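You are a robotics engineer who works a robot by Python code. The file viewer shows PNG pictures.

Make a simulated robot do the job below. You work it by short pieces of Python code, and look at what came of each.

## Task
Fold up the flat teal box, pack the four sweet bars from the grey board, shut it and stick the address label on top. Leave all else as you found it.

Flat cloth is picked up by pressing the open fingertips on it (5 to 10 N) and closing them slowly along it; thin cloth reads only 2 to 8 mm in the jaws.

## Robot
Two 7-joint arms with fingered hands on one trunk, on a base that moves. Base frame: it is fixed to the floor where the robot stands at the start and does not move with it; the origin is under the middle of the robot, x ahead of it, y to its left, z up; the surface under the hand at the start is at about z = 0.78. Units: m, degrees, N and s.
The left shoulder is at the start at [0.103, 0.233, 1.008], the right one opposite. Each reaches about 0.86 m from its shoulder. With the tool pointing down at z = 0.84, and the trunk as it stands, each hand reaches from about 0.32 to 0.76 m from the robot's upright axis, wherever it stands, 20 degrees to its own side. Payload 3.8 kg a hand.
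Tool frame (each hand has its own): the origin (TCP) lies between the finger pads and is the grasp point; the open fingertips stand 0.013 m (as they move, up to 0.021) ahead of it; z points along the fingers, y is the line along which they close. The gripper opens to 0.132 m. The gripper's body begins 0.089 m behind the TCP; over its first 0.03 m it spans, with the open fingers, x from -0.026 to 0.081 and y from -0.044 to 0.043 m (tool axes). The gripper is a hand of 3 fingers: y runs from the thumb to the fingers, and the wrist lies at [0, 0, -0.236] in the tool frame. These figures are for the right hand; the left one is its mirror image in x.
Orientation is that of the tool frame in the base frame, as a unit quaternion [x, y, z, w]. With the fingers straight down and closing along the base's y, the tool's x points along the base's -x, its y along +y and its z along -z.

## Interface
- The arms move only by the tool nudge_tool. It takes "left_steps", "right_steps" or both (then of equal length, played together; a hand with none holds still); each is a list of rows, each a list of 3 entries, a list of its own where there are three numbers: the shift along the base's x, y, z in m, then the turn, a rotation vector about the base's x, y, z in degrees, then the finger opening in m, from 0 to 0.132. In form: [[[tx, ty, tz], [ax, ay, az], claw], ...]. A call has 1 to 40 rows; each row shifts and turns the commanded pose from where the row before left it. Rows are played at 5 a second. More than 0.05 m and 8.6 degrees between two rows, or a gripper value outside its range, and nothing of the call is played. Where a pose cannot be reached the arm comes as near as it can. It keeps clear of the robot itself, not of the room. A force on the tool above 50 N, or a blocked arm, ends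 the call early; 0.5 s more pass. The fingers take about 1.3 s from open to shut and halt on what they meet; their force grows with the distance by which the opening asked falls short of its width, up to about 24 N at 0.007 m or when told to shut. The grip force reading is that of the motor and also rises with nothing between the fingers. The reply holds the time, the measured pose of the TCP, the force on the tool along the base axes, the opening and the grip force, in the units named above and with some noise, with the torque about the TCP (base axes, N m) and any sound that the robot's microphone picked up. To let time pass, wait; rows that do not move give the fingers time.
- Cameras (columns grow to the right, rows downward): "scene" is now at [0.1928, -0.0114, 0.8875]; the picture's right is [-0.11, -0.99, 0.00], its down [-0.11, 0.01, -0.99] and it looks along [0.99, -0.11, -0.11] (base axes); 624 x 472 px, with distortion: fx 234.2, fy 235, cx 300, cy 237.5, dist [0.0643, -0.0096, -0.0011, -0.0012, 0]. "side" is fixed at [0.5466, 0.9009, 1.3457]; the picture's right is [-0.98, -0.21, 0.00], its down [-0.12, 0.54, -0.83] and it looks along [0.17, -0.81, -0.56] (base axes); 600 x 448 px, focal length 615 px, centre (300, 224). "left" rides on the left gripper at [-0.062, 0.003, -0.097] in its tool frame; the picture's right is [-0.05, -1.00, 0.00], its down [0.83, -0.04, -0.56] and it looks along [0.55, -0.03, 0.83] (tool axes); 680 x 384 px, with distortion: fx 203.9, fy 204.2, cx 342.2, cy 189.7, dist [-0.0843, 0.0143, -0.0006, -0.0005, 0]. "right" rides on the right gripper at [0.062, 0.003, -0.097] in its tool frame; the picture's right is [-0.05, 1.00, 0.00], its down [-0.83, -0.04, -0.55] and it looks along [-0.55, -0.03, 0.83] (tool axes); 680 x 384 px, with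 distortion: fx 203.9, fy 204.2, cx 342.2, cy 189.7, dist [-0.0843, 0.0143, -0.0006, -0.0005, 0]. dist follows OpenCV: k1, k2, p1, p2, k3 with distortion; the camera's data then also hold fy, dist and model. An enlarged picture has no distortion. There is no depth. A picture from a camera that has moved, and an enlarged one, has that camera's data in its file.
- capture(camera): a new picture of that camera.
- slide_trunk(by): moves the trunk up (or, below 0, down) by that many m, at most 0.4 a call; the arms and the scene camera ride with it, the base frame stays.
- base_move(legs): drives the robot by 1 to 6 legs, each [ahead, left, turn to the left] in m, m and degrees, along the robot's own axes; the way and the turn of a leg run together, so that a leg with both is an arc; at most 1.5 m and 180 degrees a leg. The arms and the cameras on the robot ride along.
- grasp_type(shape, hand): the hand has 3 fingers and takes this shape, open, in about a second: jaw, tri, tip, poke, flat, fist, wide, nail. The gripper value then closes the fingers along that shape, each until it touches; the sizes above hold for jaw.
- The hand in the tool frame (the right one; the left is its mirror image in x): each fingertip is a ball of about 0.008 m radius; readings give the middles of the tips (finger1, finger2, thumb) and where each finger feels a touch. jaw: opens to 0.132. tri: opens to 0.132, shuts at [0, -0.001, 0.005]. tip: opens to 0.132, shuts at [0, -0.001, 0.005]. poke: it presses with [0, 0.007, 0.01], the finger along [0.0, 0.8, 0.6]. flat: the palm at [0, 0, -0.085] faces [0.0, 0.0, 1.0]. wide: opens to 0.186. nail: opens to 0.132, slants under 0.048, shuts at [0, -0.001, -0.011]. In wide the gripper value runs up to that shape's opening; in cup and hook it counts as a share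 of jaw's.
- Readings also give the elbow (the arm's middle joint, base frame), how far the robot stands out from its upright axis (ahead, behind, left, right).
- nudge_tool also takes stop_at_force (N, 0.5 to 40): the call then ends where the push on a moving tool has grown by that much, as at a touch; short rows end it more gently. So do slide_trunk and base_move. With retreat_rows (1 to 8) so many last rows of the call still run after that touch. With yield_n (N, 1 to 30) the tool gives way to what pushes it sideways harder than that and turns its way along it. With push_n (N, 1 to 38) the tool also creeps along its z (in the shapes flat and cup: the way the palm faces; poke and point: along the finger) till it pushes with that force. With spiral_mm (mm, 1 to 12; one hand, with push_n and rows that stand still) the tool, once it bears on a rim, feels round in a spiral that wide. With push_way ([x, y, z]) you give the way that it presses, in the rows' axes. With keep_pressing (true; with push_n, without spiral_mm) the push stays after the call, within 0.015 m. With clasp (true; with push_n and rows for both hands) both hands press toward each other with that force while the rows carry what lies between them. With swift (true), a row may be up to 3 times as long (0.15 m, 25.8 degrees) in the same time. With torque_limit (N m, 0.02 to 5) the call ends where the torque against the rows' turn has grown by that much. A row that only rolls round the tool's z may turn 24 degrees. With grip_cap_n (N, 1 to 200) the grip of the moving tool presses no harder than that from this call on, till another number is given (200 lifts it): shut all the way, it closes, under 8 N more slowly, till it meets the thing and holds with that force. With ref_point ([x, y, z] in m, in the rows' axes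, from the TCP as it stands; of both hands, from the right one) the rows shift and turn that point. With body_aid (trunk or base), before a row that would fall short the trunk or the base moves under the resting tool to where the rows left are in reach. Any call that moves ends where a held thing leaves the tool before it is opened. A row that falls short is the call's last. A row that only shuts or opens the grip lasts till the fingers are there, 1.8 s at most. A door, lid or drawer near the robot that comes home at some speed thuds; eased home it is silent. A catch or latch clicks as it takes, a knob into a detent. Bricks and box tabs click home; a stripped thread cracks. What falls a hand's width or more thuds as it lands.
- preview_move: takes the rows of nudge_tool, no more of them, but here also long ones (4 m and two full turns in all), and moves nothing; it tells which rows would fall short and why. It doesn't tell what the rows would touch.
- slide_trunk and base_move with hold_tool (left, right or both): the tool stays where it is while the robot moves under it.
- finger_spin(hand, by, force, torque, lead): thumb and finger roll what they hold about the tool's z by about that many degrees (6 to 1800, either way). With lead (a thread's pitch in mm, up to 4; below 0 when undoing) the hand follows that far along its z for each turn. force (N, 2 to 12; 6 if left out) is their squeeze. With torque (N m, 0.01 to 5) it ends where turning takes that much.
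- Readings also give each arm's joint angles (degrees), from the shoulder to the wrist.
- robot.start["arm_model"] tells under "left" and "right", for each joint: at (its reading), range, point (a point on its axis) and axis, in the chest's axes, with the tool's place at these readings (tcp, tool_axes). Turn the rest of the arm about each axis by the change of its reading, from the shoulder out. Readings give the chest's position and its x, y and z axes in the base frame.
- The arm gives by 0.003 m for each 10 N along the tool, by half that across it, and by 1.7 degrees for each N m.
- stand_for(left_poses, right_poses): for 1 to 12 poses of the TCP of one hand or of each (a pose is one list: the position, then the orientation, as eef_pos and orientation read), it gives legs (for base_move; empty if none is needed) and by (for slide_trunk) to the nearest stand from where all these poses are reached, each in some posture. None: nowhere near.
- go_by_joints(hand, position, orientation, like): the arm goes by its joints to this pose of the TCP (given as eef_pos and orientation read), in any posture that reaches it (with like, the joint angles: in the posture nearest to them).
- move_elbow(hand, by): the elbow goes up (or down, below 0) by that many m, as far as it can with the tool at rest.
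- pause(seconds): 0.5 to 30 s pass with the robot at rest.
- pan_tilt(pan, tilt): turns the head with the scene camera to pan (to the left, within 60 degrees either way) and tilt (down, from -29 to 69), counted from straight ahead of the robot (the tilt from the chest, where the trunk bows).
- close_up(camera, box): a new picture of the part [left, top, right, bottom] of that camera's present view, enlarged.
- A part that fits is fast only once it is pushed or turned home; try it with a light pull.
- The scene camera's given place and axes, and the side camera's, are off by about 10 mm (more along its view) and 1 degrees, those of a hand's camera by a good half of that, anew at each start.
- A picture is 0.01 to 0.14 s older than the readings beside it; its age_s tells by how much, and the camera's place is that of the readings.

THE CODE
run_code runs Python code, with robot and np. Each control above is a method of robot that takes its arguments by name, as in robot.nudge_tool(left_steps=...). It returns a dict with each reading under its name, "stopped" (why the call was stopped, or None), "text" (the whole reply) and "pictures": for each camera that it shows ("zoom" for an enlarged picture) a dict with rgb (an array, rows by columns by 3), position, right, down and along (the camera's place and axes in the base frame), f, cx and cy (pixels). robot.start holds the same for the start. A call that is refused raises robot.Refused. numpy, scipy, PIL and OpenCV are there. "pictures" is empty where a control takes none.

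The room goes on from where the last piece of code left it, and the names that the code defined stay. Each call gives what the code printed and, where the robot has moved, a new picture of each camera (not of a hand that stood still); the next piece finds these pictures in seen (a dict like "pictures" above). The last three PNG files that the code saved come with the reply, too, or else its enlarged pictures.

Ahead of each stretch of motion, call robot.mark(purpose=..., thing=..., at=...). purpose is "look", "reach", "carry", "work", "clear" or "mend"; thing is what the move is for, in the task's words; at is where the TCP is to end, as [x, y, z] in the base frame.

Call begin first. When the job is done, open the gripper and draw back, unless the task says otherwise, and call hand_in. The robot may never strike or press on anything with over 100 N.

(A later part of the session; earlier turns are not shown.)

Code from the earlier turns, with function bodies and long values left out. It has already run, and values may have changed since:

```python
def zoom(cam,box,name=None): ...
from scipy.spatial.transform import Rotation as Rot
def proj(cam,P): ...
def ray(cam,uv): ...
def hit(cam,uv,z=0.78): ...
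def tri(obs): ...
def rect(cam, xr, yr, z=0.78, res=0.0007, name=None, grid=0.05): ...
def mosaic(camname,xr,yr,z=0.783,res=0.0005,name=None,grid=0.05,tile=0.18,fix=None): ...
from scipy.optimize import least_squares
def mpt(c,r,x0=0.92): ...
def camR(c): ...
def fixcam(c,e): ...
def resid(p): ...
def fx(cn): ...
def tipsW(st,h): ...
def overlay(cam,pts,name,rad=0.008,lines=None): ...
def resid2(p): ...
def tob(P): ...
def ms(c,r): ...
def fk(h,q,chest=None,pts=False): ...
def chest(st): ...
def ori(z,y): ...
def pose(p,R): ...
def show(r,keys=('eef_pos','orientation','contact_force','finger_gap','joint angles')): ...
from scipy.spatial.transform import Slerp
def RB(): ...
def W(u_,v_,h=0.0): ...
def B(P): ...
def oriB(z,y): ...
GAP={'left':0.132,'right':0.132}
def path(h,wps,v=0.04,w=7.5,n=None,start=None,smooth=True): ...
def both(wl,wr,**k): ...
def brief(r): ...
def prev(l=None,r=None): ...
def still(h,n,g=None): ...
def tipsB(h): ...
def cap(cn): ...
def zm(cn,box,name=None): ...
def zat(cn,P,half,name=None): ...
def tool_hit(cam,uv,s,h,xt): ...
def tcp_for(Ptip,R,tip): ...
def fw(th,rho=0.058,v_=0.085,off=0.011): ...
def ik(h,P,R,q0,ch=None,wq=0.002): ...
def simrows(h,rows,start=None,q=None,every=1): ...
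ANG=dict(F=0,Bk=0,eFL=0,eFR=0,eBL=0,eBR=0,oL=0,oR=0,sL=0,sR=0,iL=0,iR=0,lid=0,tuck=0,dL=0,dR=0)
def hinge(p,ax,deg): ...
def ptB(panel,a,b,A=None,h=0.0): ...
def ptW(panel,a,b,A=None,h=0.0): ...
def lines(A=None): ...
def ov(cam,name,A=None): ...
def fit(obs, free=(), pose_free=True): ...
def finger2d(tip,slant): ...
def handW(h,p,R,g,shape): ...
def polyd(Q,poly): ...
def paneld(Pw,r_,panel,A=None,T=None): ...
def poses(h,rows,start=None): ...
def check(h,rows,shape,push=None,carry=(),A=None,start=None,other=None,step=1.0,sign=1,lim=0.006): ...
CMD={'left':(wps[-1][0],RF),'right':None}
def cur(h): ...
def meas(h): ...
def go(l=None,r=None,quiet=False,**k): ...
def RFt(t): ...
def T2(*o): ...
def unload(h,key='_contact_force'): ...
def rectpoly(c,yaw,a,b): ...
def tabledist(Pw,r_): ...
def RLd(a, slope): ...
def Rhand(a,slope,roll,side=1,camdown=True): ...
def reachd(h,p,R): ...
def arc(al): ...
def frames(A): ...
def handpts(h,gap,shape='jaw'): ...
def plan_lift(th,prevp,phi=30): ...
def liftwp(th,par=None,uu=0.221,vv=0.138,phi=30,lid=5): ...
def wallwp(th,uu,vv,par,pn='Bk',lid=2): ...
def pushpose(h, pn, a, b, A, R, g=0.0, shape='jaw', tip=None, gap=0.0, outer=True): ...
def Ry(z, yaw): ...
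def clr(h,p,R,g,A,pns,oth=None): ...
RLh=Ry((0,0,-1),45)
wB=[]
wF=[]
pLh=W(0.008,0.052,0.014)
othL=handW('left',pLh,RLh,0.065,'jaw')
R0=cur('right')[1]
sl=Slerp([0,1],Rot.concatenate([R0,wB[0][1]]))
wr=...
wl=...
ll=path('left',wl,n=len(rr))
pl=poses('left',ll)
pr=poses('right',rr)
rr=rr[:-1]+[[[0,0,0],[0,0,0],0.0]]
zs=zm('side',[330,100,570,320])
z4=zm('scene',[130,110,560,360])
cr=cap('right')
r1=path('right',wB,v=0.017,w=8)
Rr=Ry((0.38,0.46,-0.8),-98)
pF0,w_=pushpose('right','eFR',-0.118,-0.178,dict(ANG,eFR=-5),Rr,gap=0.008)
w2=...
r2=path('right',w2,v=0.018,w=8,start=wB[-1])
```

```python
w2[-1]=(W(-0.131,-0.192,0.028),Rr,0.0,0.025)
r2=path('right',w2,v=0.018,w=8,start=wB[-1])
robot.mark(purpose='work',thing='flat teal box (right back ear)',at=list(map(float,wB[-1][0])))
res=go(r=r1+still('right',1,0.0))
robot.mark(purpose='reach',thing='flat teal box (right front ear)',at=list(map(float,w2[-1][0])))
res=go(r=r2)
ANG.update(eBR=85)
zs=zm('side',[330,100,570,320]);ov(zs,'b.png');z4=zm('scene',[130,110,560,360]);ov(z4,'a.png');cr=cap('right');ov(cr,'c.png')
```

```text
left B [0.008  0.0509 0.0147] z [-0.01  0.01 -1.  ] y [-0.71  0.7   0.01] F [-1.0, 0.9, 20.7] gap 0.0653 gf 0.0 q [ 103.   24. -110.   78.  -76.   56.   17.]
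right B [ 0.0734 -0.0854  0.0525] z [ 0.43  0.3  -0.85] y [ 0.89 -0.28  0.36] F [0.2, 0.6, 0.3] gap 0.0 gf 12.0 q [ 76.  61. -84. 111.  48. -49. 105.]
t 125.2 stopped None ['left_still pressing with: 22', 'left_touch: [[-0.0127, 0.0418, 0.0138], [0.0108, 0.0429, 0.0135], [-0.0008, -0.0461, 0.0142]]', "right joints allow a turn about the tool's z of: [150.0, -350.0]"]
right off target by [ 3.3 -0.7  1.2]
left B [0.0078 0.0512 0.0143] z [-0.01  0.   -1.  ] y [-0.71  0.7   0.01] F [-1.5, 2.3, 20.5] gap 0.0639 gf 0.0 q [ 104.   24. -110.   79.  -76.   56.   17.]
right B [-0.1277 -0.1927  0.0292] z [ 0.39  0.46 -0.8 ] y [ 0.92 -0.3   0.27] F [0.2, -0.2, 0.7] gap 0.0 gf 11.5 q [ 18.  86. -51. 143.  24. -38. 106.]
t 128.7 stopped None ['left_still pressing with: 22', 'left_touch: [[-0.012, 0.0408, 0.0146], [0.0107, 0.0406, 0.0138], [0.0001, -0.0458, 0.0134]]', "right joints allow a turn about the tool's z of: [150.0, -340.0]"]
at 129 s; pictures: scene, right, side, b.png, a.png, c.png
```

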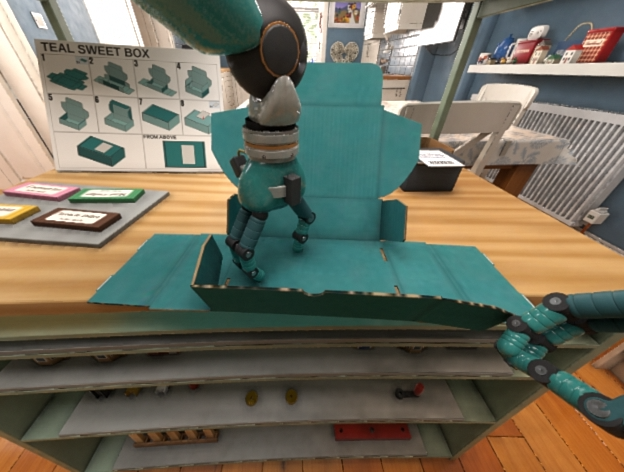

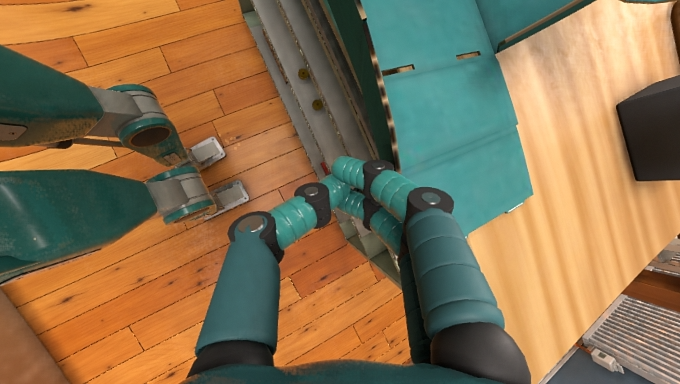

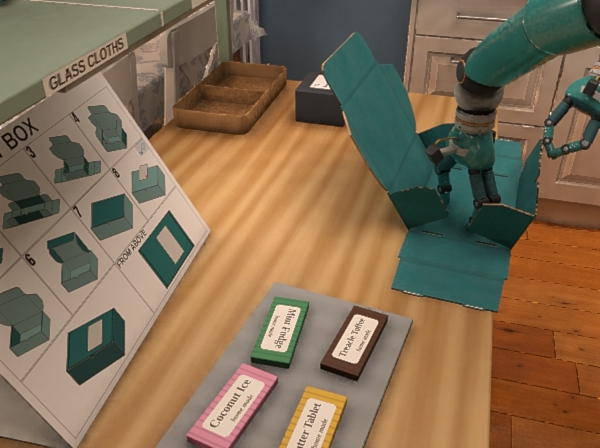

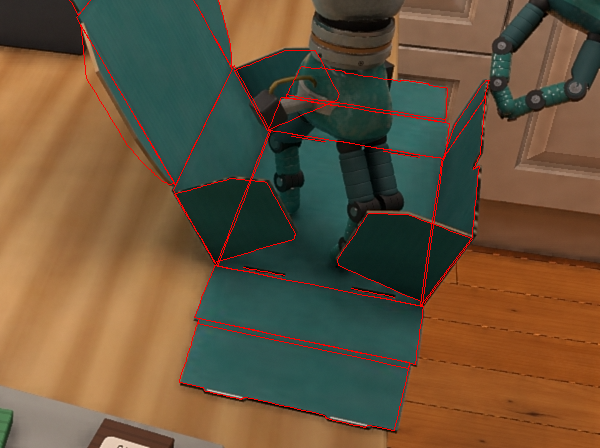

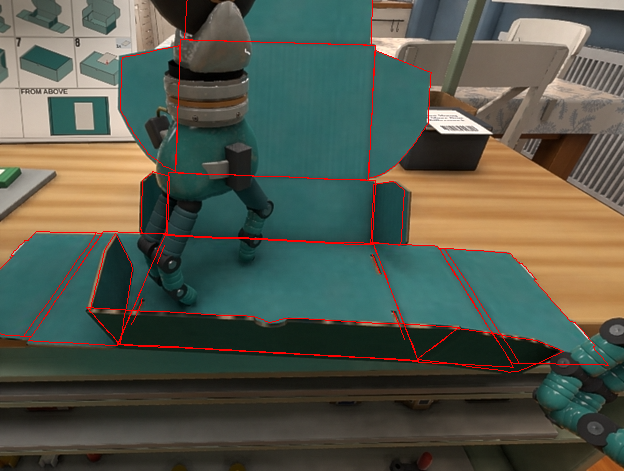

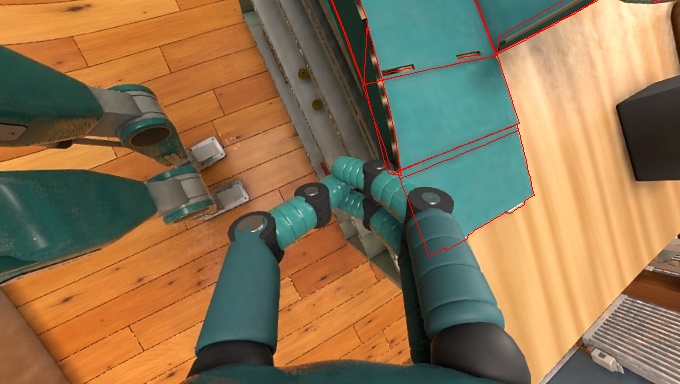

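```python
ANG.update(eBR=81)
r1=path('right',wF,v=0.017,w=8)
robot.mark(purpose='work',thing='flat teal box (right front ear)',at=list(map(float,wF[-1][0])))
res=go(r=r1+still('right',1,0.0))
z4=zm('scene',[130,110,560,360]);ov(z4,'a.png',dict(ANG,eFR=153,F=68))
def Rside(tau,a=0.0,side=-1):
    t=np.radians(tau);c=np.sqrt(1-a*a);return oriB([a,-side*np.sin(t)*c,-np.cos(t)*c],[0,np.cos(t),-side*np.sin(t)])
ANG.update(eFR=84,F=69)
G1=0.10
for th,tau,a,b in [(0,47,0.15,0.262),(15,47,0.15,0.262),(30,45,0.15,0.261),(45,43,0.12,0.26),(60,40,0.1,0.26)]:
    R=Rside(tau,a);A=dict(ANG,oR=th);p,w_=pushpose('right','iR',-0.056,-b,A,R,g=G1,tip=1)
    print(th,B(p).round(3),w_,clr('right',p,R,G1,A,('oR','F','eFR'),othL),np.round(ik('right',p,R,[40,60,-50,100,100,-70,-20])[0]))
```

```text
left B [0.008  0.051  0.0144] z [-0.  0. -1.] y [-0.71  0.7   0.01] F [-1.8, 1.2, 20.7] gap 0.0639 gf 0.0 q [ 103.   24. -110.   79.  -76.   56.   17.]
right B [-0.0495 -0.0844  0.047 ] z [-0.32  0.33 -0.89] y [0.66 0.75 0.04] F [0.3, 0.0, -0.4] gap 0.0 gf 12.2 q [ 69.  56. -70.  99. 103. -70.   9.]
t 131.9 stopped None ['left_still pressing with: 22', 'left_touch: [[-0.0121, 0.0413, 0.0142], [0.0113, 0.0409, 0.0141], [-0.0005, -0.0468, 0.0133]]', "right joints allow a turn about the tool's z of: [200.0, -180.0]"]
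0 [-0.069 -0.304 -0.071] f-m(-0.061,-0.285) {'oR': 62, 'F': 133, 'eFR': 133, 'tab': 21, 'oth': 284, 'reach': 0.476} [   5.   68.  -28.   91.  122.  -46. -102.]
15 [-0.069 -0.304 -0.025] f-m(-0.059,-0.281) {'oR': 57, 'F': 130, 'eFR': 128, 'tab': 26, 'oth': 275, 'reach': 0.447} [   7.   79.  -33.   99.  133.  -40. -103.]
30 [-0.069 -0.293  0.016] f-m(-0.059,-0.282) {'oR': 54, 'F': 119, 'eFR': 114, 'tab': 38, 'oth': 260, 'reach': 0.412} [  8.  87. -34. 107. 133. -36. -96.]
45 [-0.069 -0.273  0.051] f-d(-0.058,-0.273) {'oR': 53, 'F': 101, 'eFR': 92, 'tab': 38, 'oth': 238, 'reach': 0.385} [ 12.  91. -34. 113. 127. -36. -84.]
60 [-0.068 -0.247  0.078] f-d(-0.056,-0.260) {'oR': 54, 'F': 84, 'eFR': 71, 'tab': 50, 'oth': 209, 'reach': 0.359} [ 16.  92. -32. 119. 116. -39. -68.]
at 132 s; pictures: scene, right, side, a.png
```

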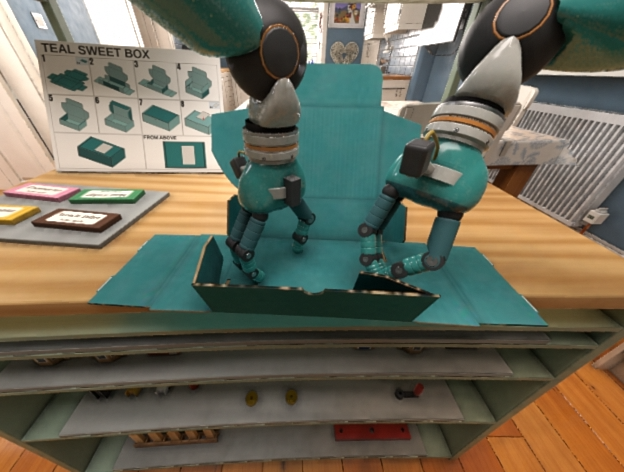

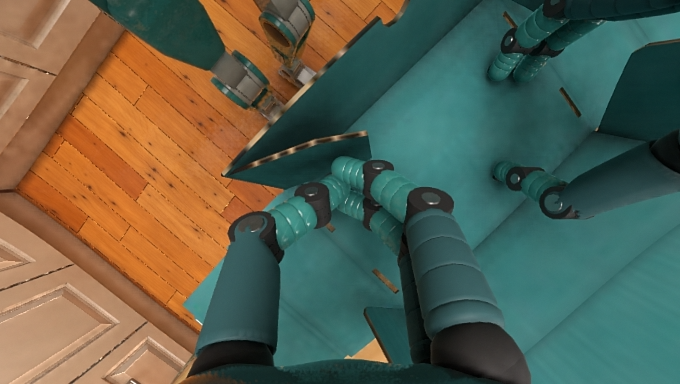

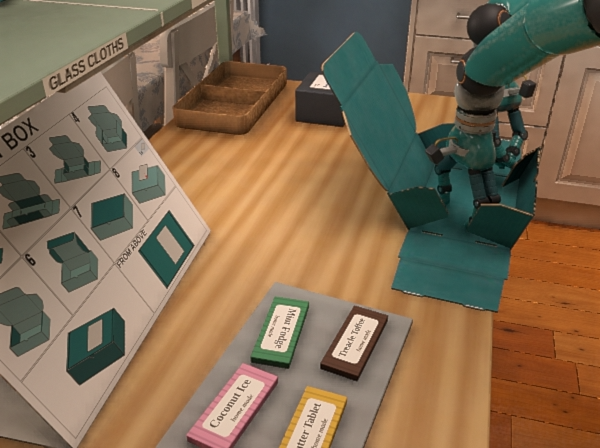

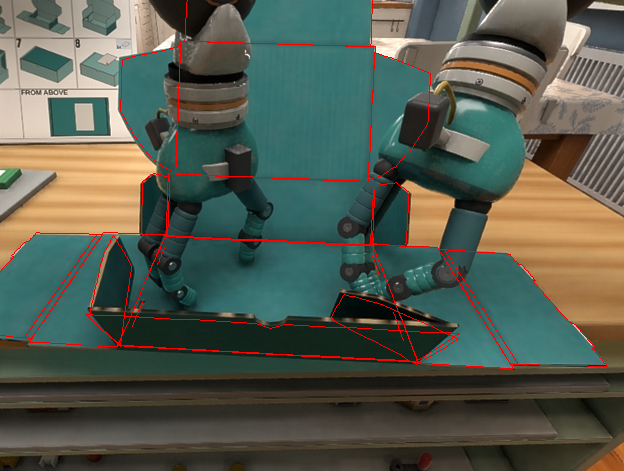

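```python
G1=0.13
wS=[]
for th,tau,a,b in [(0,52,0.12,0.260),(14,52,0.12,0.260),(30,50,0.12,0.259),(45,47,0.1,0.258),(62,43,0.1,0.258)]:
    R=Rside(tau,a);A=dict(ANG,oR=th);p,w_=pushpose('right','iR',-0.046,-b,A,R,g=G1,tip=1);wS.append((p,R,G1))
    print(th,B(p).round(3),w_,clr('right',p,R,G1,A,('oR','F','eFR'),othL))
p0=wS[0][0];R=wS[0][1]
wA=[(W(-0.036,-0.115,0.053),Ry((-0.2,0.42,-0.88),-34),0.0,0.018),(W(-0.035,-0.17,0.06),Ry((-0.08,0.55,-0.83),-22),0.01,0.03),(W(-0.055,-0.30,0.035),Ry((0.08,0.72,-0.68),-6),0.08),(p0+RB().apply([-0.003,-0.036,0.012]),R,G1,0.03),(p0+RB().apply([0,-0.012,-0.004]),R,G1,0.015)]
r1=path('right',wA,w=8)
r2=path('right',wS,v=0.014,start=wA[-1][:3])
check('right',r1+r2,'jaw',push='oR',carry=('oR','sR','iR'),lim=0.008);simrows('right',r1+r2,every=4);
```

```text
0 [-0.059 -0.308 -0.083] f-m(-0.049,-0.283) {'oR': 59, 'F': 131, 'eFR': 130, 'tab': 9, 'oth': 278, 'reach': 0.512}
14 [-0.059 -0.309 -0.043] f-m(-0.049,-0.279) {'oR': 56, 'F': 130, 'eFR': 125, 'tab': 16, 'oth': 270, 'reach': 0.487}
30 [-0.059 -0.298 -0.   ] f-m(-0.049,-0.280) {'oR': 53, 'F': 119, 'eFR': 111, 'tab': 29, 'oth': 255, 'reach': 0.45}
45 [-0.058 -0.279  0.036] f-m(-0.048,-0.279) {'oR': 52, 'F': 102, 'eFR': 89, 'tab': 28, 'oth': 235, 'reach': 0.417}
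62 [-0.058 -0.252  0.066] f+d(-0.070,-0.256) {'oR': 52, 'F': 84, 'eFR': 67, 'tab': 29, 'oth': 203, 'reach': 0.381}
1 [-0.042 -0.096  0.05 ] oR=0  eFR:thm -10.8 
2 [-0.036 -0.113  0.053] oR=0  eFR:thm -10.5 
3 [-0.035 -0.136  0.057] oR=0  eFR:f+d -8.3 
4 [-0.035 -0.164  0.06 ] oR=0  
5 [-0.037 -0.197  0.059] oR=0  
6 [-0.043 -0.237  0.053] oR=0  
7 [-0.05  -0.274  0.045] oR=0  
8 [-0.055 -0.3    0.035] oR=0  
9 [-0.057 -0.316  0.014] oR=0  
10 [-0.06  -0.33  -0.018] oR=0  
11 [-0.061 -0.34  -0.05 ] oR=0  
12 [-0.062 -0.344 -0.071] oR=0  
13 [-0.061 -0.337 -0.082] oR=0  
14 [-0.059 -0.32  -0.087] oR=0  
15 [-0.059 -0.308 -0.083] oR=1 f-m@iR(-0.049,-0.283) 
16 [-0.059 -0.308 -0.072] oR=5 f-m@iR(-0.049,-0.283) 
17 [-0.059 -0.308 -0.056] oR=10 f-m@iR(-0.049,-0.278) 
18 [-0.059 -0.309 -0.041] oR=15 f-m@iR(-0.049,-0.280) 
19 [-0.059 -0.307 -0.028] oR=20 f-m@iR(-0.049,-0.280) 
20 [-0.059 -0.303 -0.014] oR=25 f-m@iR(-0.049,-0.280) 
21 [-0.059 -0.298 -0.001] oR=30 f-m@iR(-0.049,-0.280) 
22 [-0.058 -0.293  0.011] oR=35 f-m@iR(-0.048,-0.280) 
23 [-0.058 -0.287  0.023] oR=40 f-m@iR(-0.048,-0.280) 
24 [-0.058 -0.279  0.035] oR=45 f-m@iR(-0.048,-0.280) 
25 [-0.058 -0.271  0.046] oR=51 f+d@iR(-0.070,-0.255) 
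26 [-0.058 -0.262  0.056] oR=57 f+d@iR(-0.070,-0.255) 
27 [-0.058 -0.252  0.066] oR=62 f+d@iR(-0.070,-0.256) 
1 [ 68.  60. -70. 102. 102. -66.   6.] 0.0 0.0 [ 0.26 -0.46  1.11] [ 0.45 -0.23  1.04]
5 [ 57.  84. -71. 111. 116. -42. -38.] 0.0 0.0 [ 0.16 -0.54  1.17] [ 0.38 -0.37  1.03]
9 [  30.   91.  -62.   98.  156.  -41. -113.] 0.0 0.0 [ 0.09 -0.56  1.16] [ 0.31 -0.52  0.96]
13 [  17.   72.  -47.   77.  149.  -51. -124.] 0.0 0.0 [ 0.08 -0.54  1.05] [ 0.29 -0.55  0.85]
17 [  17.   75.  -46.   86.  147.  -46. -118.] 0.0 0.0 [ 0.07 -0.55  1.07] [ 0.3  -0.52  0.87]
21 [  16.   84.  -44.   98.  146.  -41. -110.] 0.0 0.0 [ 0.07 -0.56  1.12] [ 0.3  -0.51  0.93]
25 [ 19.  90. -41. 109. 135. -38. -92.] 0.0 0.0 [ 0.07 -0.56  1.15] [ 0.31 -0.47  0.99]
27 [ 21.  91. -40. 115. 125. -37. -79.] 0.0 0.0 [ 0.08 -0.56  1.16] [ 0.31 -0.44  1.02]
at 132 s; pictures: none, as the robot has not moved
```

```python
robot.mark(purpose='reach',thing='flat teal box (right side wall)',at=list(map(float,wA[-1][0])))
res=go(r=r1,quiet=True);print(res['stopped'],B(meas('right')[0]),res['right_contact_force'])
r2=path('right',wS,v=0.016)
robot.mark(purpose='work',thing='flat teal box (right side wall)',at=list(map(float,wS[-1][0])))
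res=go(r=r2+still('right',2,G1))
A=dict(ANG,oR=60)
z4=zm('scene',[130,110,600,400]);ov(z4,'a.png',A);zs=zm('side',[330,70,600,320]);ov(zs,'b.png',A)
```

```text
None [-0.0565 -0.3221 -0.0884] [-0.6, 0.3, 0.0]
left B [0.0078 0.0514 0.0133] z [-0.  0. -1.] y [-0.71  0.7   0.01] F [-0.4, 2.2, 22.6] gap 0.0643 gf 0.1 q [ 103.   24. -110.   78.  -76.   56.   17.]
right B [-0.056  -0.2529  0.0666] z [ 0.1   0.69 -0.72] y [0.   0.72 0.69] F [0.9, -1.0, 0.2] gap 0.1306 gf 0.0 q [ 22.  92. -41. 114. 128. -37. -81.]
t 138.3 stopped None ['left_mean force: [-1.46, 1.42, 22.21]', 'left_still pressing with: 22', 'left_touch: [[-0.0122, 0.0424, 0.0146], [0.011, 0.0409, 0.0142], [0.0, -0.0445, 0.0136]]', 'right_mean force: [-0.58, -0.89, -0.44]', 'right_touch: [[0.0159, 0.0788, 0.0117], -, -]', "right joints allow a turn about the tool's z of: [280.0, -100.0]"]
at 138 s; pictures: scene, right, side, a.png, b.png
```

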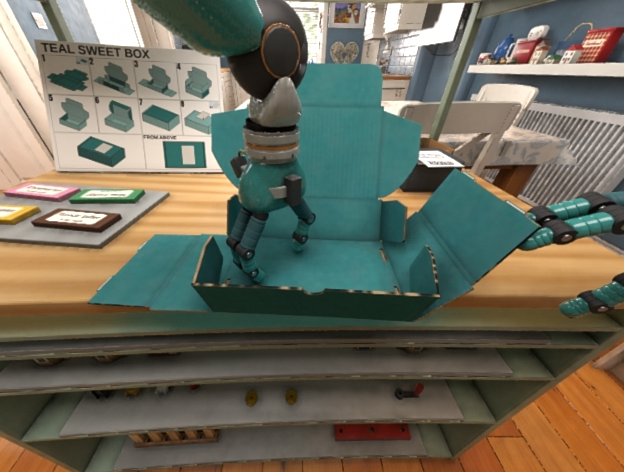

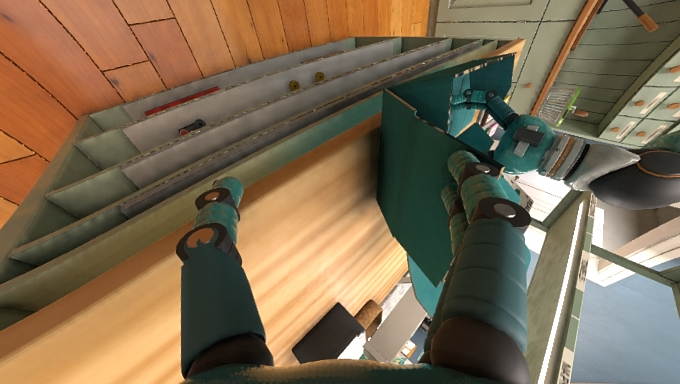

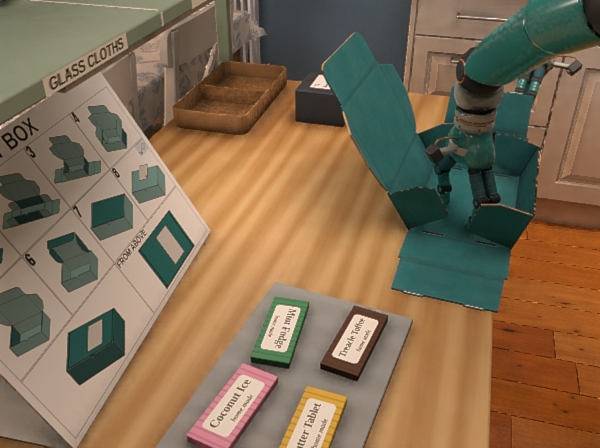

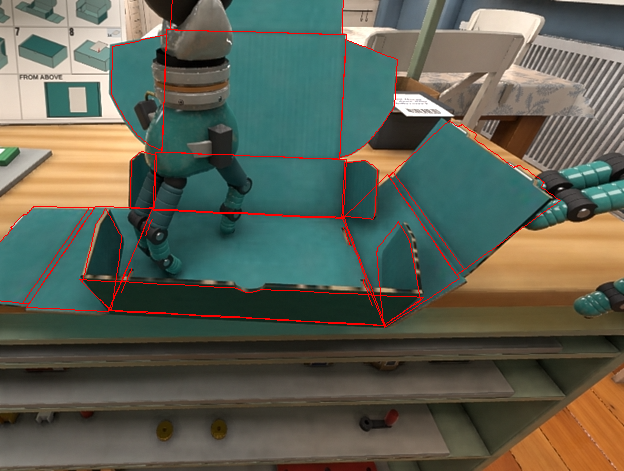

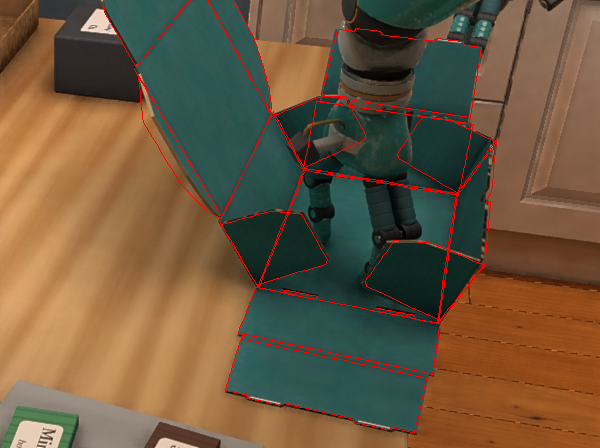

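```python
ANG.update(F=72,oR=38,sR=2,iR=1,Bk=56,eBL=85,eFL=84)
def barpose(A,r=0.04,tau=68,gapc=0.0):
    # thumb on the back ear's top edge, lower finger on the front ear's
    T=frames(A);tg=[]
    for pn,f in(('eBL',1),('eFL',-1)):
        q=(T[pn]@np.array([f*(0.1466+0.0095+gapc),0.1205+r,-0.0015,1]))[:3];tg.append(q)
    def res(x):
        R=Rhand(x[5],90-tau,x[3]);g=x[4];p=W(*x[:3])
        a=B(p+R.apply([0,-(g/2+0.0095),-0.009]));b=B(p+R.apply([-0.012,g/2+0.0095,-0.009]))
        return np.r_[(a-tg[0])*[1,.4,1],(b-tg[1])*[1,.4,1],x[5]*0.02]*1000
    s=least_squares(res,[0,0.11,0.08,0,0.08,0],x_scale=[.001,.001,.001,1,.001,.02]);x=s.x
    return W(*x[:3]),Rhand(x[5],90-tau,x[3]),float(x[4]),x,s.fun
wBar=[]
for bk,fa,gc in [(56,72,0.006),(58,73,0),(68,78,0),(79,84,0),(89,89,0)]:
    A=dict(ANG,Bk=bk,F=fa);p,R,g,x,f=barpose(A,gapc=gc);g=min(g,0.132);wBar.append((p,R,g))
    print(bk,x.round(3),np.abs(f).max().round(1),clr('left',p,R,g,A,('eBL','eFL','Bk','F','lid','dL','oL','iL')))
unload('left');CMD['left']=(CMD['left'][0]+np.array([0,0,-0.002]),CMD['left'][1])
sl=Slerp([0,1],Rot.concatenate([cur('left')[1],wBar[0][1]]))
wl=[(W(0.008,0.056,0.06),sl(0.08),0.06),(W(0.01,0.075,0.115),sl(0.35),0.08),(W(0.018,0.105,0.122),sl(0.8),0.12),wBar[0]]
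ll=path('left',wl,w=8)
check('left',ll,'jaw');simrows('left',ll,every=3);
```

```text
56 [ 0.013  0.114  0.092 -4.289  0.14  -0.004] 0.1 {'eBL': 3, 'eFL': 3, 'Bk': 31, 'F': 33, 'lid': 31, 'dL': 30, 'oL': 67, 'iL': 55, 'tab': 58, 'reach': 0.532}
58 [ 0.012  0.114  0.087 -4.102  0.13  -0.001] 0.0 {'eBL': -1, 'eFL': -1, 'Bk': 28, 'F': 29, 'lid': 28, 'dL': 27, 'oL': 63, 'iL': 50, 'tab': 53, 'reach': 0.532}
68 [ 0.008  0.114  0.086 -4.149  0.108  0.002] 0.0 {'eBL': -1, 'eFL': -1, 'Bk': 29, 'F': 30, 'lid': 29, 'dL': 25, 'oL': 62, 'iL': 49, 'tab': 52, 'reach': 0.529}
79 [ 0.004  0.114  0.083 -5.312  0.082  0.002] 0.0 {'eBL': -1, 'eFL': -1, 'Bk': 30, 'F': 30, 'lid': 30, 'dL': 13, 'oL': 60, 'iL': 46, 'tab': 49, 'reach': 0.527}
89 [ 0.001  0.114  0.078 -8.387  0.061 -0.005] 0.1 {'eBL': -1, 'eFL': -1, 'Bk': 29, 'F': 30, 'lid': 31, 'dL': 8, 'oL': 56, 'iL': 42, 'tab': 45, 'reach': 0.527}
1 [0.008 0.054 0.047] 
2 [0.008 0.059 0.076] 
3 [0.009 0.066 0.1  ] 
4 [0.01  0.073 0.114] 
5 [0.011 0.08  0.117] 
6 [0.014 0.087 0.119] 
7 [0.016 0.094 0.121] 
8 [0.018 0.1   0.122] 
9 [0.018 0.105 0.122] 
10 [0.016 0.11  0.111] 
11 [0.013 0.114 0.092] eFL:f-d 3.2 eBL:thd 2.8 
1 [ 106.   28. -109.   82.  -71.   56.   16.] 0.0 0.0 [0.36 0.25 1.22] [0.48 0.02 1.07]
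4 [ 107.   42. -108.   84.  -47.   52.    4.] 0.0 0.0 [0.34 0.31 1.25] [0.51 0.11 1.11]
7 [ 101.   49. -109.   80.  -21.   51.  -11.] 0.0 0.0 [0.33 0.36 1.22] [0.54 0.2  1.08]
10 [  92.   52. -111.   77.    5.   53.  -26.] 0.0 0.0 [0.32 0.39 1.18] [0.53 0.26 1.01]
11 [  88.   51. -112.   74.   14.   55.  -32.] 0.0 0.0 [0.32 0.39 1.16] [0.52 0.28 0.96]
at 138 s; pictures: none, as the robot has not moved
```

```python
R=Rside(45,0.1);pR,w_=pushpose('right','iR',-0.046,-0.258,dict(ANG,oR=38,sR=1,iR=0),R,g=G1,tip=1)
wl[-1]=(wBar[0][0]+np.array([0,0,0.004]),wBar[0][1],0.132)
ll=still('left',3)+path('left',wl,w=8)
rr=path('right',[(wS[3][0],wS[3][1],G1),(pR,R,G1)],n=3);rr+=still('right',len(ll)-3,G1)
robot.mark(purpose='reach',thing='flat teal box (left ears)',at=list(map(float,wl[-1][0])))
res=go(ll,rr)
print(tipsB('left'))
z4=zm('scene',[130,130,330,330]);ov(z4,'a.png');zs=zm('side',[350,120,570,300]);ov(zs,'b.png');cl=cap('left');ov(cl,'c.png')
```

```text
left B [0.0125 0.1145 0.0945] z [ 0.   -0.93 -0.37] y [-1.   -0.03  0.06] F [0.4, -0.8, -0.5] gap 0.1316 gf 0.0 q [ 66.  53. -74.  76. -24.  55.  -8.]
right B [-0.0579 -0.2922  0.0227] z [ 0.1   0.71 -0.7 ] y [0.   0.7  0.71] F [0.3, -0.3, 0.4] gap 0.1306 gf 0.0 q [ 14.  87. -37. 104. 134. -41. -96.]
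t 142.2 stopped None ["left joints allow a turn about the tool's z of: [180.0, -220.0]", "right joints allow a turn about the tool's z of: [290.0, -90.0]"]
[[-0.0625  0.1121  0.0863]
 [-0.0604  0.1027  0.1083]
 [ 0.0878  0.1132  0.0883]]
at 142 s; pictures: scene, right, left, side, a.png, b.png, c.png
```

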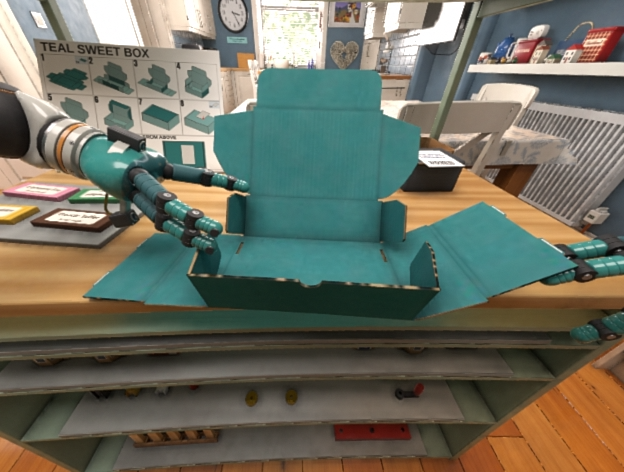

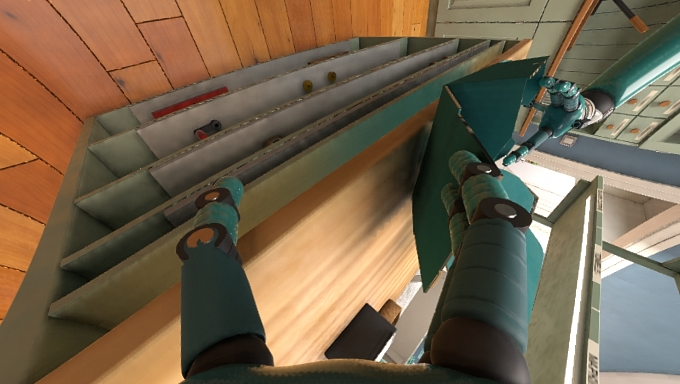

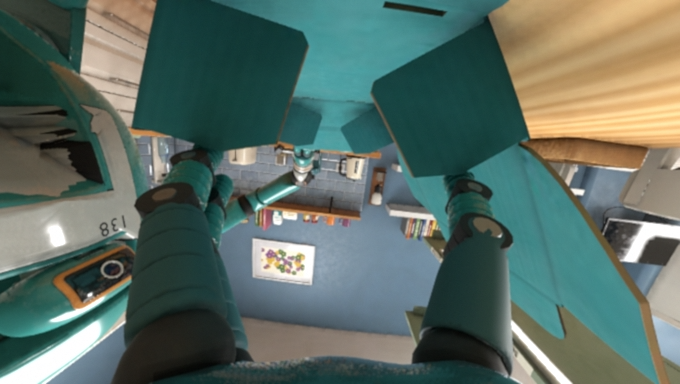

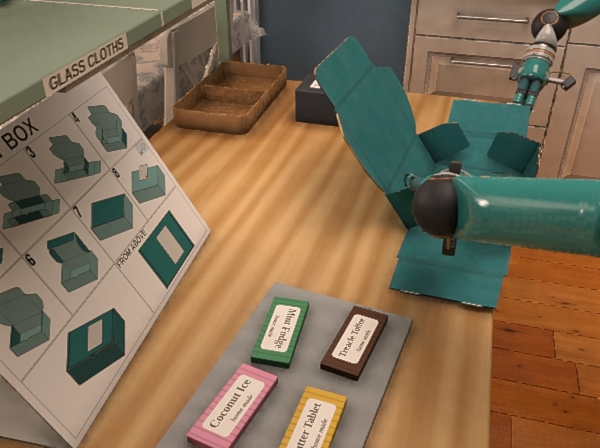

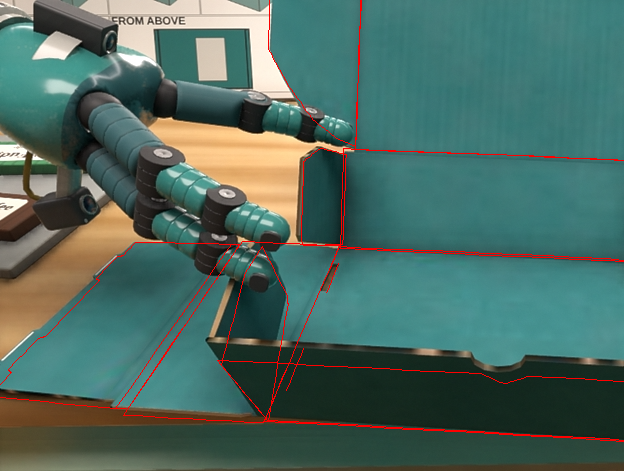

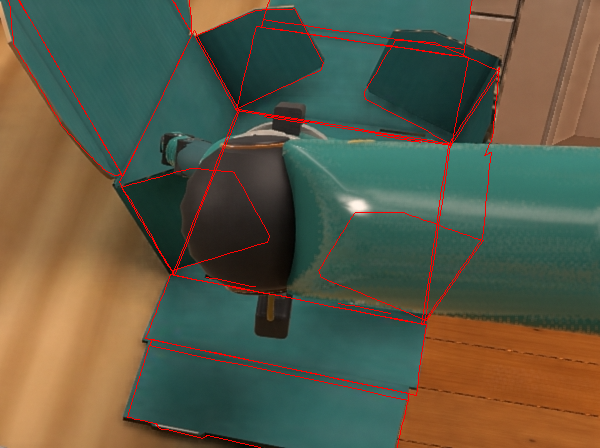

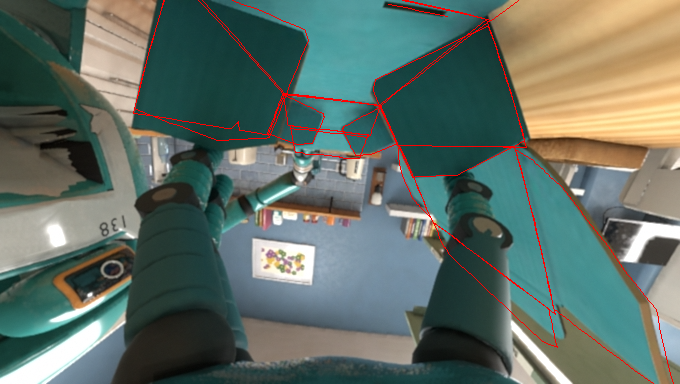

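```python
CMD['left']=None
ll=path('left',[wBar[1]],n=2)
for i in (2,3,4): ll+=path('left',[wBar[i]],n=2,start=wBar[i-1])
robot.mark(purpose='work',thing='flat teal box (press the left ears down, walls upright)',at=list(map(float,wBar[-1][0])))
res=go(l=ll+still('left',2,wBar[-1][2]))
print(tipsB('left'))
A=dict(ANG,F=88,Bk=88,oR=33)
z4=zm('scene',[130,60,600,400]);ov(z4,'a.png',A);zs=zm('side',[350,20,590,320]);ov(zs,'b.png',A);cl=cap('left');ov(cl,'c.png',A)
```

```text
left B [-0.0008  0.1139  0.078 ] z [-0.   -0.93 -0.38] y [-0.99 -0.05  0.14] F [-0.8, 0.3, 1.7] gap 0.0395 gf 7.3 q [ 66.  53. -77.  77. -22.  54.  -7.]
right B [-0.058  -0.2921  0.0229] z [ 0.1   0.71 -0.7 ] y [-0.    0.7   0.71] F [0.4, -0.5, -0.6] gap 0.1304 gf 0.0 q [ 14.  86. -37. 104. 134. -41. -96.]
t 144.7 stopped None ['left_mean force: [-0.22, 0.15, 4.15]', 'left_touch: [[-0.019, 0.0405, -0.0098], -, [-0.0078, -0.038, -0.0133]]', 'right_mean force: [-0.47, -0.41, -0.26]', "left joints allow a turn about the tool's z of: [190.0, -220.0]"]
[[-0.0277  0.114   0.0688]
 [-0.0228  0.1055  0.0914]
 [ 0.0209  0.1144  0.0741]]
at 146 s; pictures: scene, left, side, a.png, b.png, c.png
```

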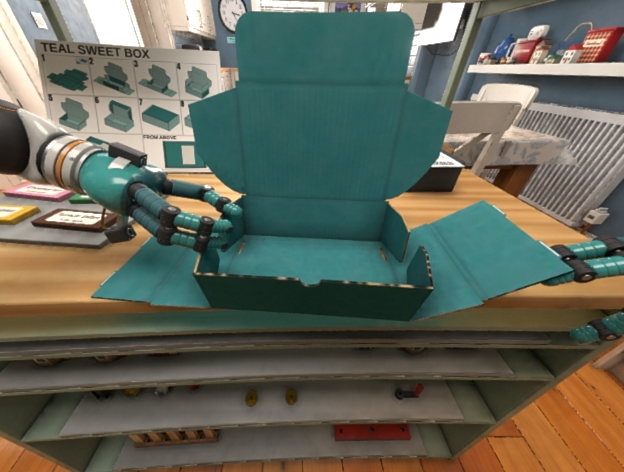

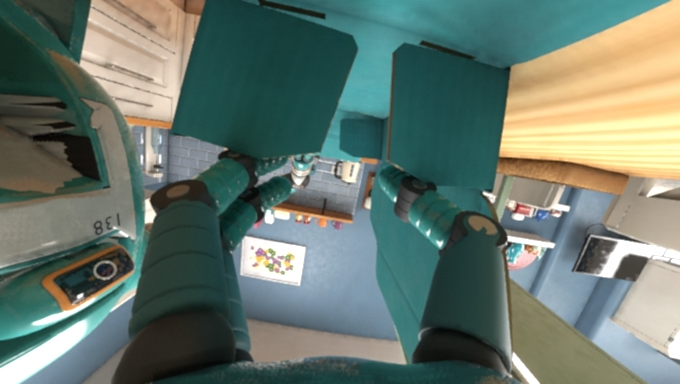

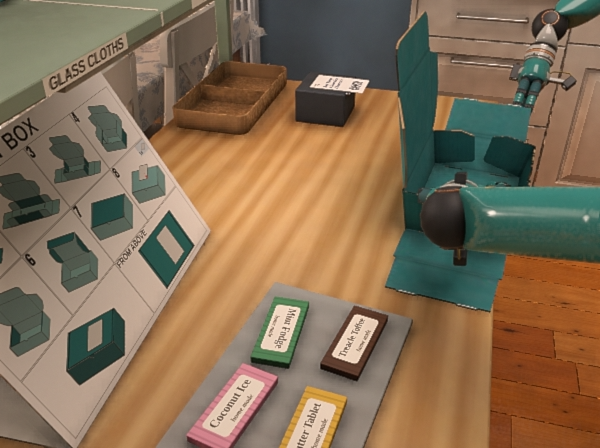

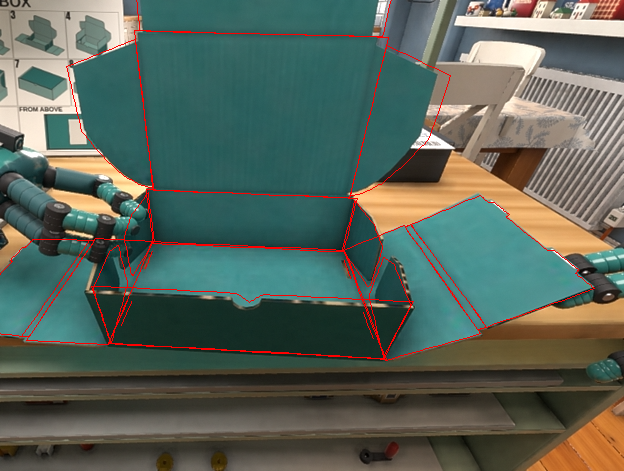

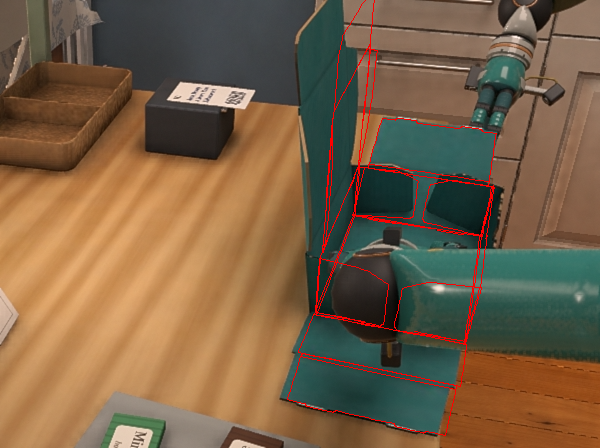

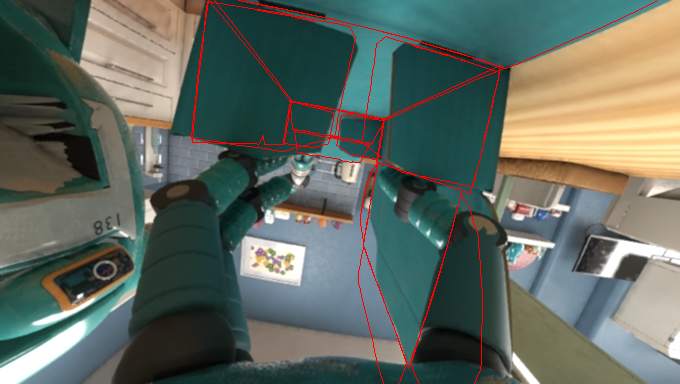

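```python
ANG.update(F=81,Bk=84,oR=33,eBL=95,eFL=90,sR=2,iR=1,dL=14)
fit([(zs,(280,399),'iL',.073,.2737),(zs,(438,433),'iL',-.073,.2737),(zs,(383,117),'iR',.073,-.2737),(zs,(497,131),'iR',-.073,-.2737),(z4,(482,194),'iR',.073,-.2737),(z4,(592,283),'iR',-.073,-.2737),(z4,(86,290),'F',-.151,.1205),(z4,(412,306),'F',-.151,-.1205),(z4,(110,342),'base',-.079,.1217),(z4,(387,358),'base',-.079,-.1217),
(cl,(510,66),'Bk',.079,.1205),(cl,(495,191),'Bk',.153,.1205),(cl,(173,133),'F',-.151,.1205),(cl,(357,48),'eFL',-.086,.1945),(cl,(394,53),'eBL',.086,.1945),(z4,(68,66),'dL',.278,.176),(z4,(434,68),'dR',.278,-.176),(z4,(398,259),'eFR',-.134,-.1945),(zs,(414,177),'eBR',.134,-.1945),(zs,(434,181),'eFR',-.134,-.1945),(zs,(411,218),'eBR',.086,-.1945),(zs,(425,210),'eFR',-.086,-.1945)],free=['F','Bk','oR','eBL','eFL','dL','dR','lid','eBR','eFR'])
ov(z4,'a.png');ov(zs,'b.png');ov(cl,'c.png')
for t_ in ([-0.019,0.0405,-0.0098],[-0.0078,-0.038,-0.0133]): print(B(meas('left')[0]+meas('left')[1].apply(t_)))
```

```text
O [ 0.4557 -0.0454] yaw -8.96 {'F': 82.9, 'Bk': 81.4, 'oR': 34.5, 'eBL': 76.5, 'eFL': 82.3, 'dL': -12.2, 'dR': -35.6, 'lid': 21.7, 'eBR': 92.7, 'eFR': 77.0} res mm [1.7 2.  0.6 1.4 3.  2.2 1.2 1.3 3.  3.  2.2 5.1 5.5 0.3 0.1 1.4 0.1 2.7 4.2 4.9 3.9 1.8]
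[-0.0471  0.1263  0.07  ]
[0.0322 0.1305 0.0706]
at 146 s; pictures: a.png, b.png, c.png
```

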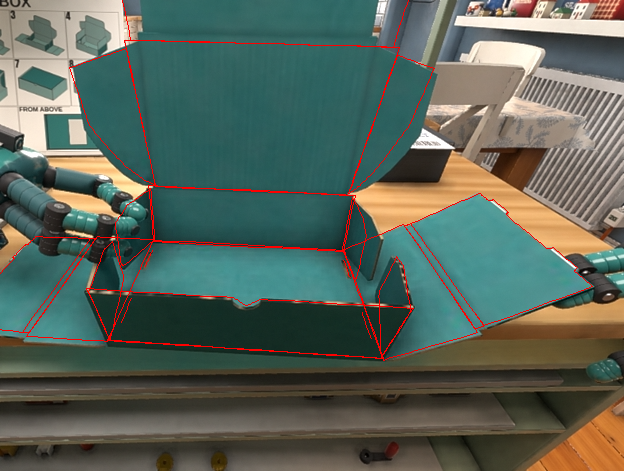

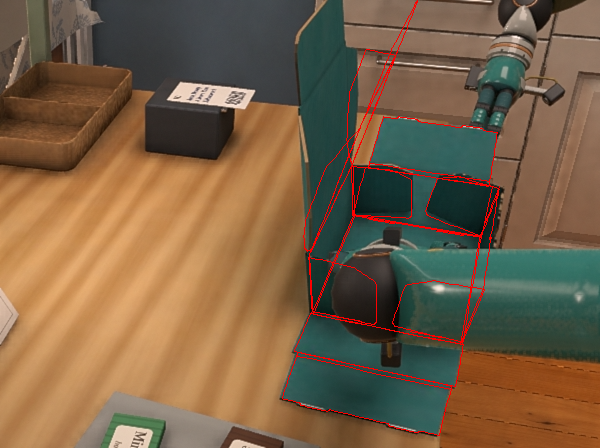

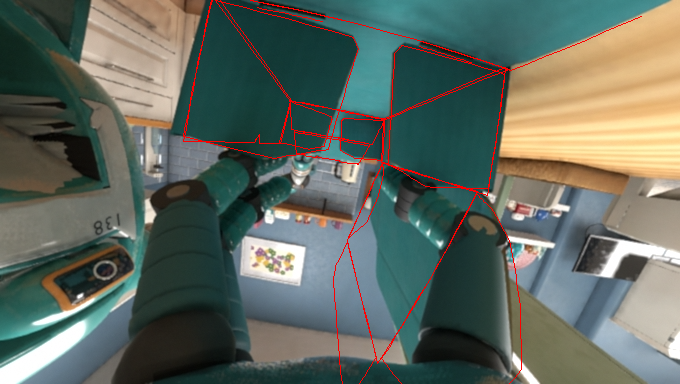

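```python
ANG.update(lid=0,dL=14,dR=0,eBR=84,eFR=82)
res=go(l=[[[0,0,-0.003],[0,0,0],GAP['left']]]+still('left',3),push_n=14,push_way=[0,0,-1],keep_pressing=True)
A=dict(ANG,F=90,Bk=90)
z4=zm('scene',[160,150,470,340]);ov(z4,'a.png',A);zs=zm('side',[380,90,560,230]);ov(zs,'b.png',A);cl=cap('left');ov(cl,'c.png',A)
```

```text
left off target by [-1.4 -0.2  2.9]
left B [-0.0039  0.1124  0.0783] z [ 0.01 -0.93 -0.38] y [-0.99 -0.07  0.13] F [-4.2, 2.6, 14.9] gap 0.0555 gf 0.7 q [ 66.  53. -77.  77. -22.  54.  -7.]
right B [-0.0546 -0.2943  0.0231] z [ 0.09  0.71 -0.7 ] y [-0.01  0.7   0.71] F [0.3, -0.4, -0.3] gap 0.1301 gf 0.1 q [ 14.  86. -37. 103. 134. -41. -96.]
t 146.6 stopped None ['left_mean force: [-4.05, 2.17, 14.16]', 'left_still pressing with: 14', 'left_touch: [[-0.0173, 0.0488, -0.0107], -, [-0.0082, -0.0449, -0.0119]]', 'right_mean force: [-0.3, -0.03, -0.25]', 'right_touch: [-, [-0.0149, 0.0808, 0.0034], -]', "left joints allow a turn about the tool's z of: [190.0, -220.0]"]
at 147 s; pictures: scene, side, a.png, b.png, c.png
```

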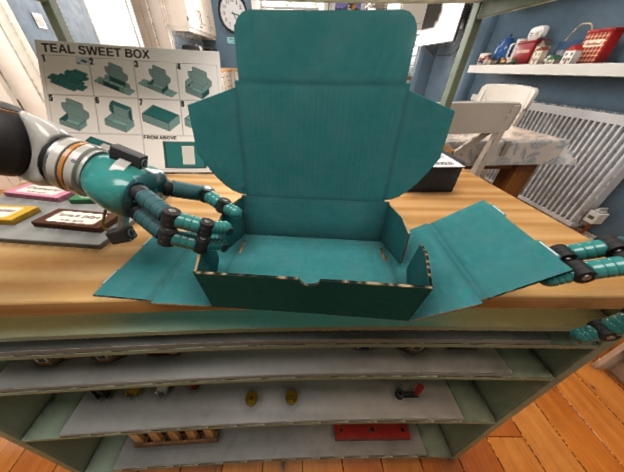

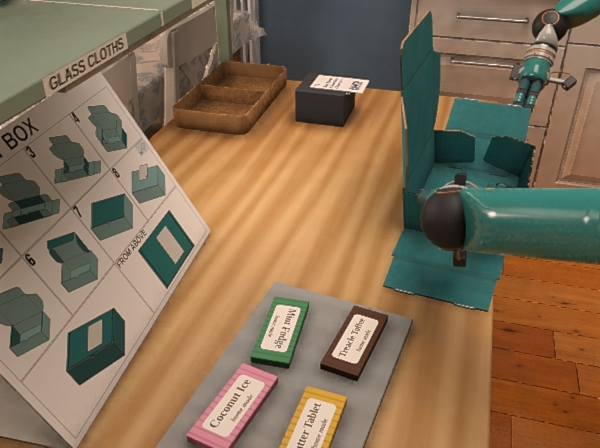

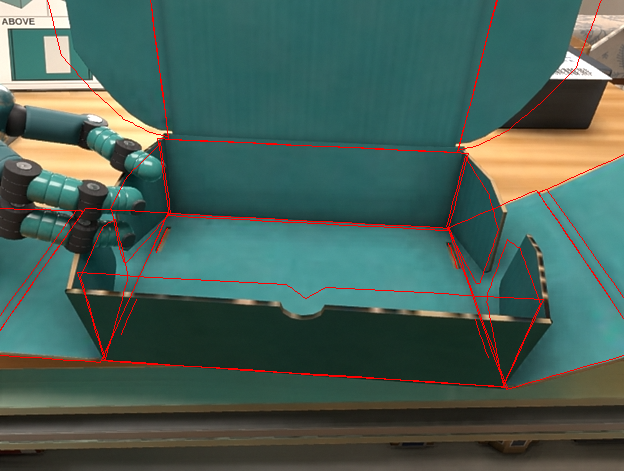

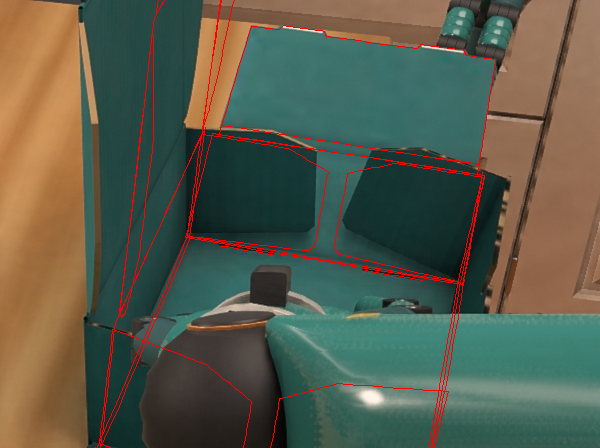

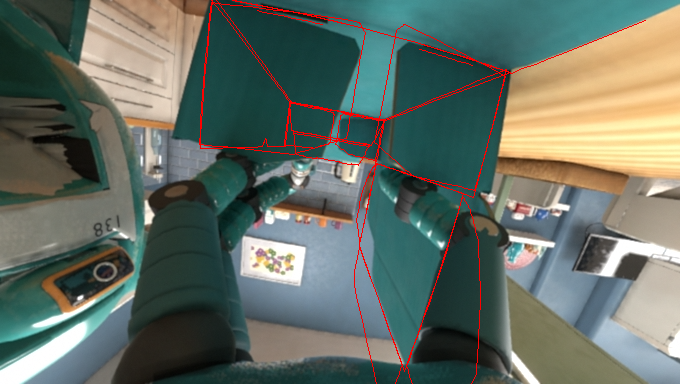

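```python
res=go(l=still('left',1,0.053)+still('left',1,0.046)+still('left',4,0.046),push_n=14,push_way=[0,0,-1],keep_pressing=True)
A=dict(ANG,F=87,Bk=87)
z4=zm('scene',[160,150,470,340]);ov(z4,'a.png',A);zs=zm('side',[380,90,560,230]);ov(zs,'b.png',A);cl=cap('left');ov(cl,'c.png',A)
```

```text
left B [-0.0027  0.1127  0.076 ] z [ 0.01 -0.93 -0.38] y [-0.99 -0.06  0.13] F [-2.1, 2.1, 15.2] gap 0.0406 gf 0.7 q [ 66.  53. -77.  76. -22.  54.  -7.]
right B [-0.0543 -0.2944  0.0235] z [ 0.09  0.71 -0.7 ] y [-0.01  0.7   0.71] F [-0.2, 0.3, -0.1] gap 0.1306 gf 0.0 q [ 14.  86. -37. 103. 134. -41. -96.]
t 148.6 stopped None ['left_mean force: [-1.05, 1.26, 12.2]', 'left_still pressing with: 14', 'left_touch: [[-0.0179, 0.0429, -0.0124], -, [-0.0074, -0.0401, -0.0121]]', 'right_mean force: [0.25, -0.11, -0.3]', 'right_touch: [-, [-0.015, 0.0806, 0.0041], -]', "left joints allow a turn about the tool's z of: [180.0, -220.0]"]
at 149 s; pictures: scene, left, side, a.png, b.png, c.png
```

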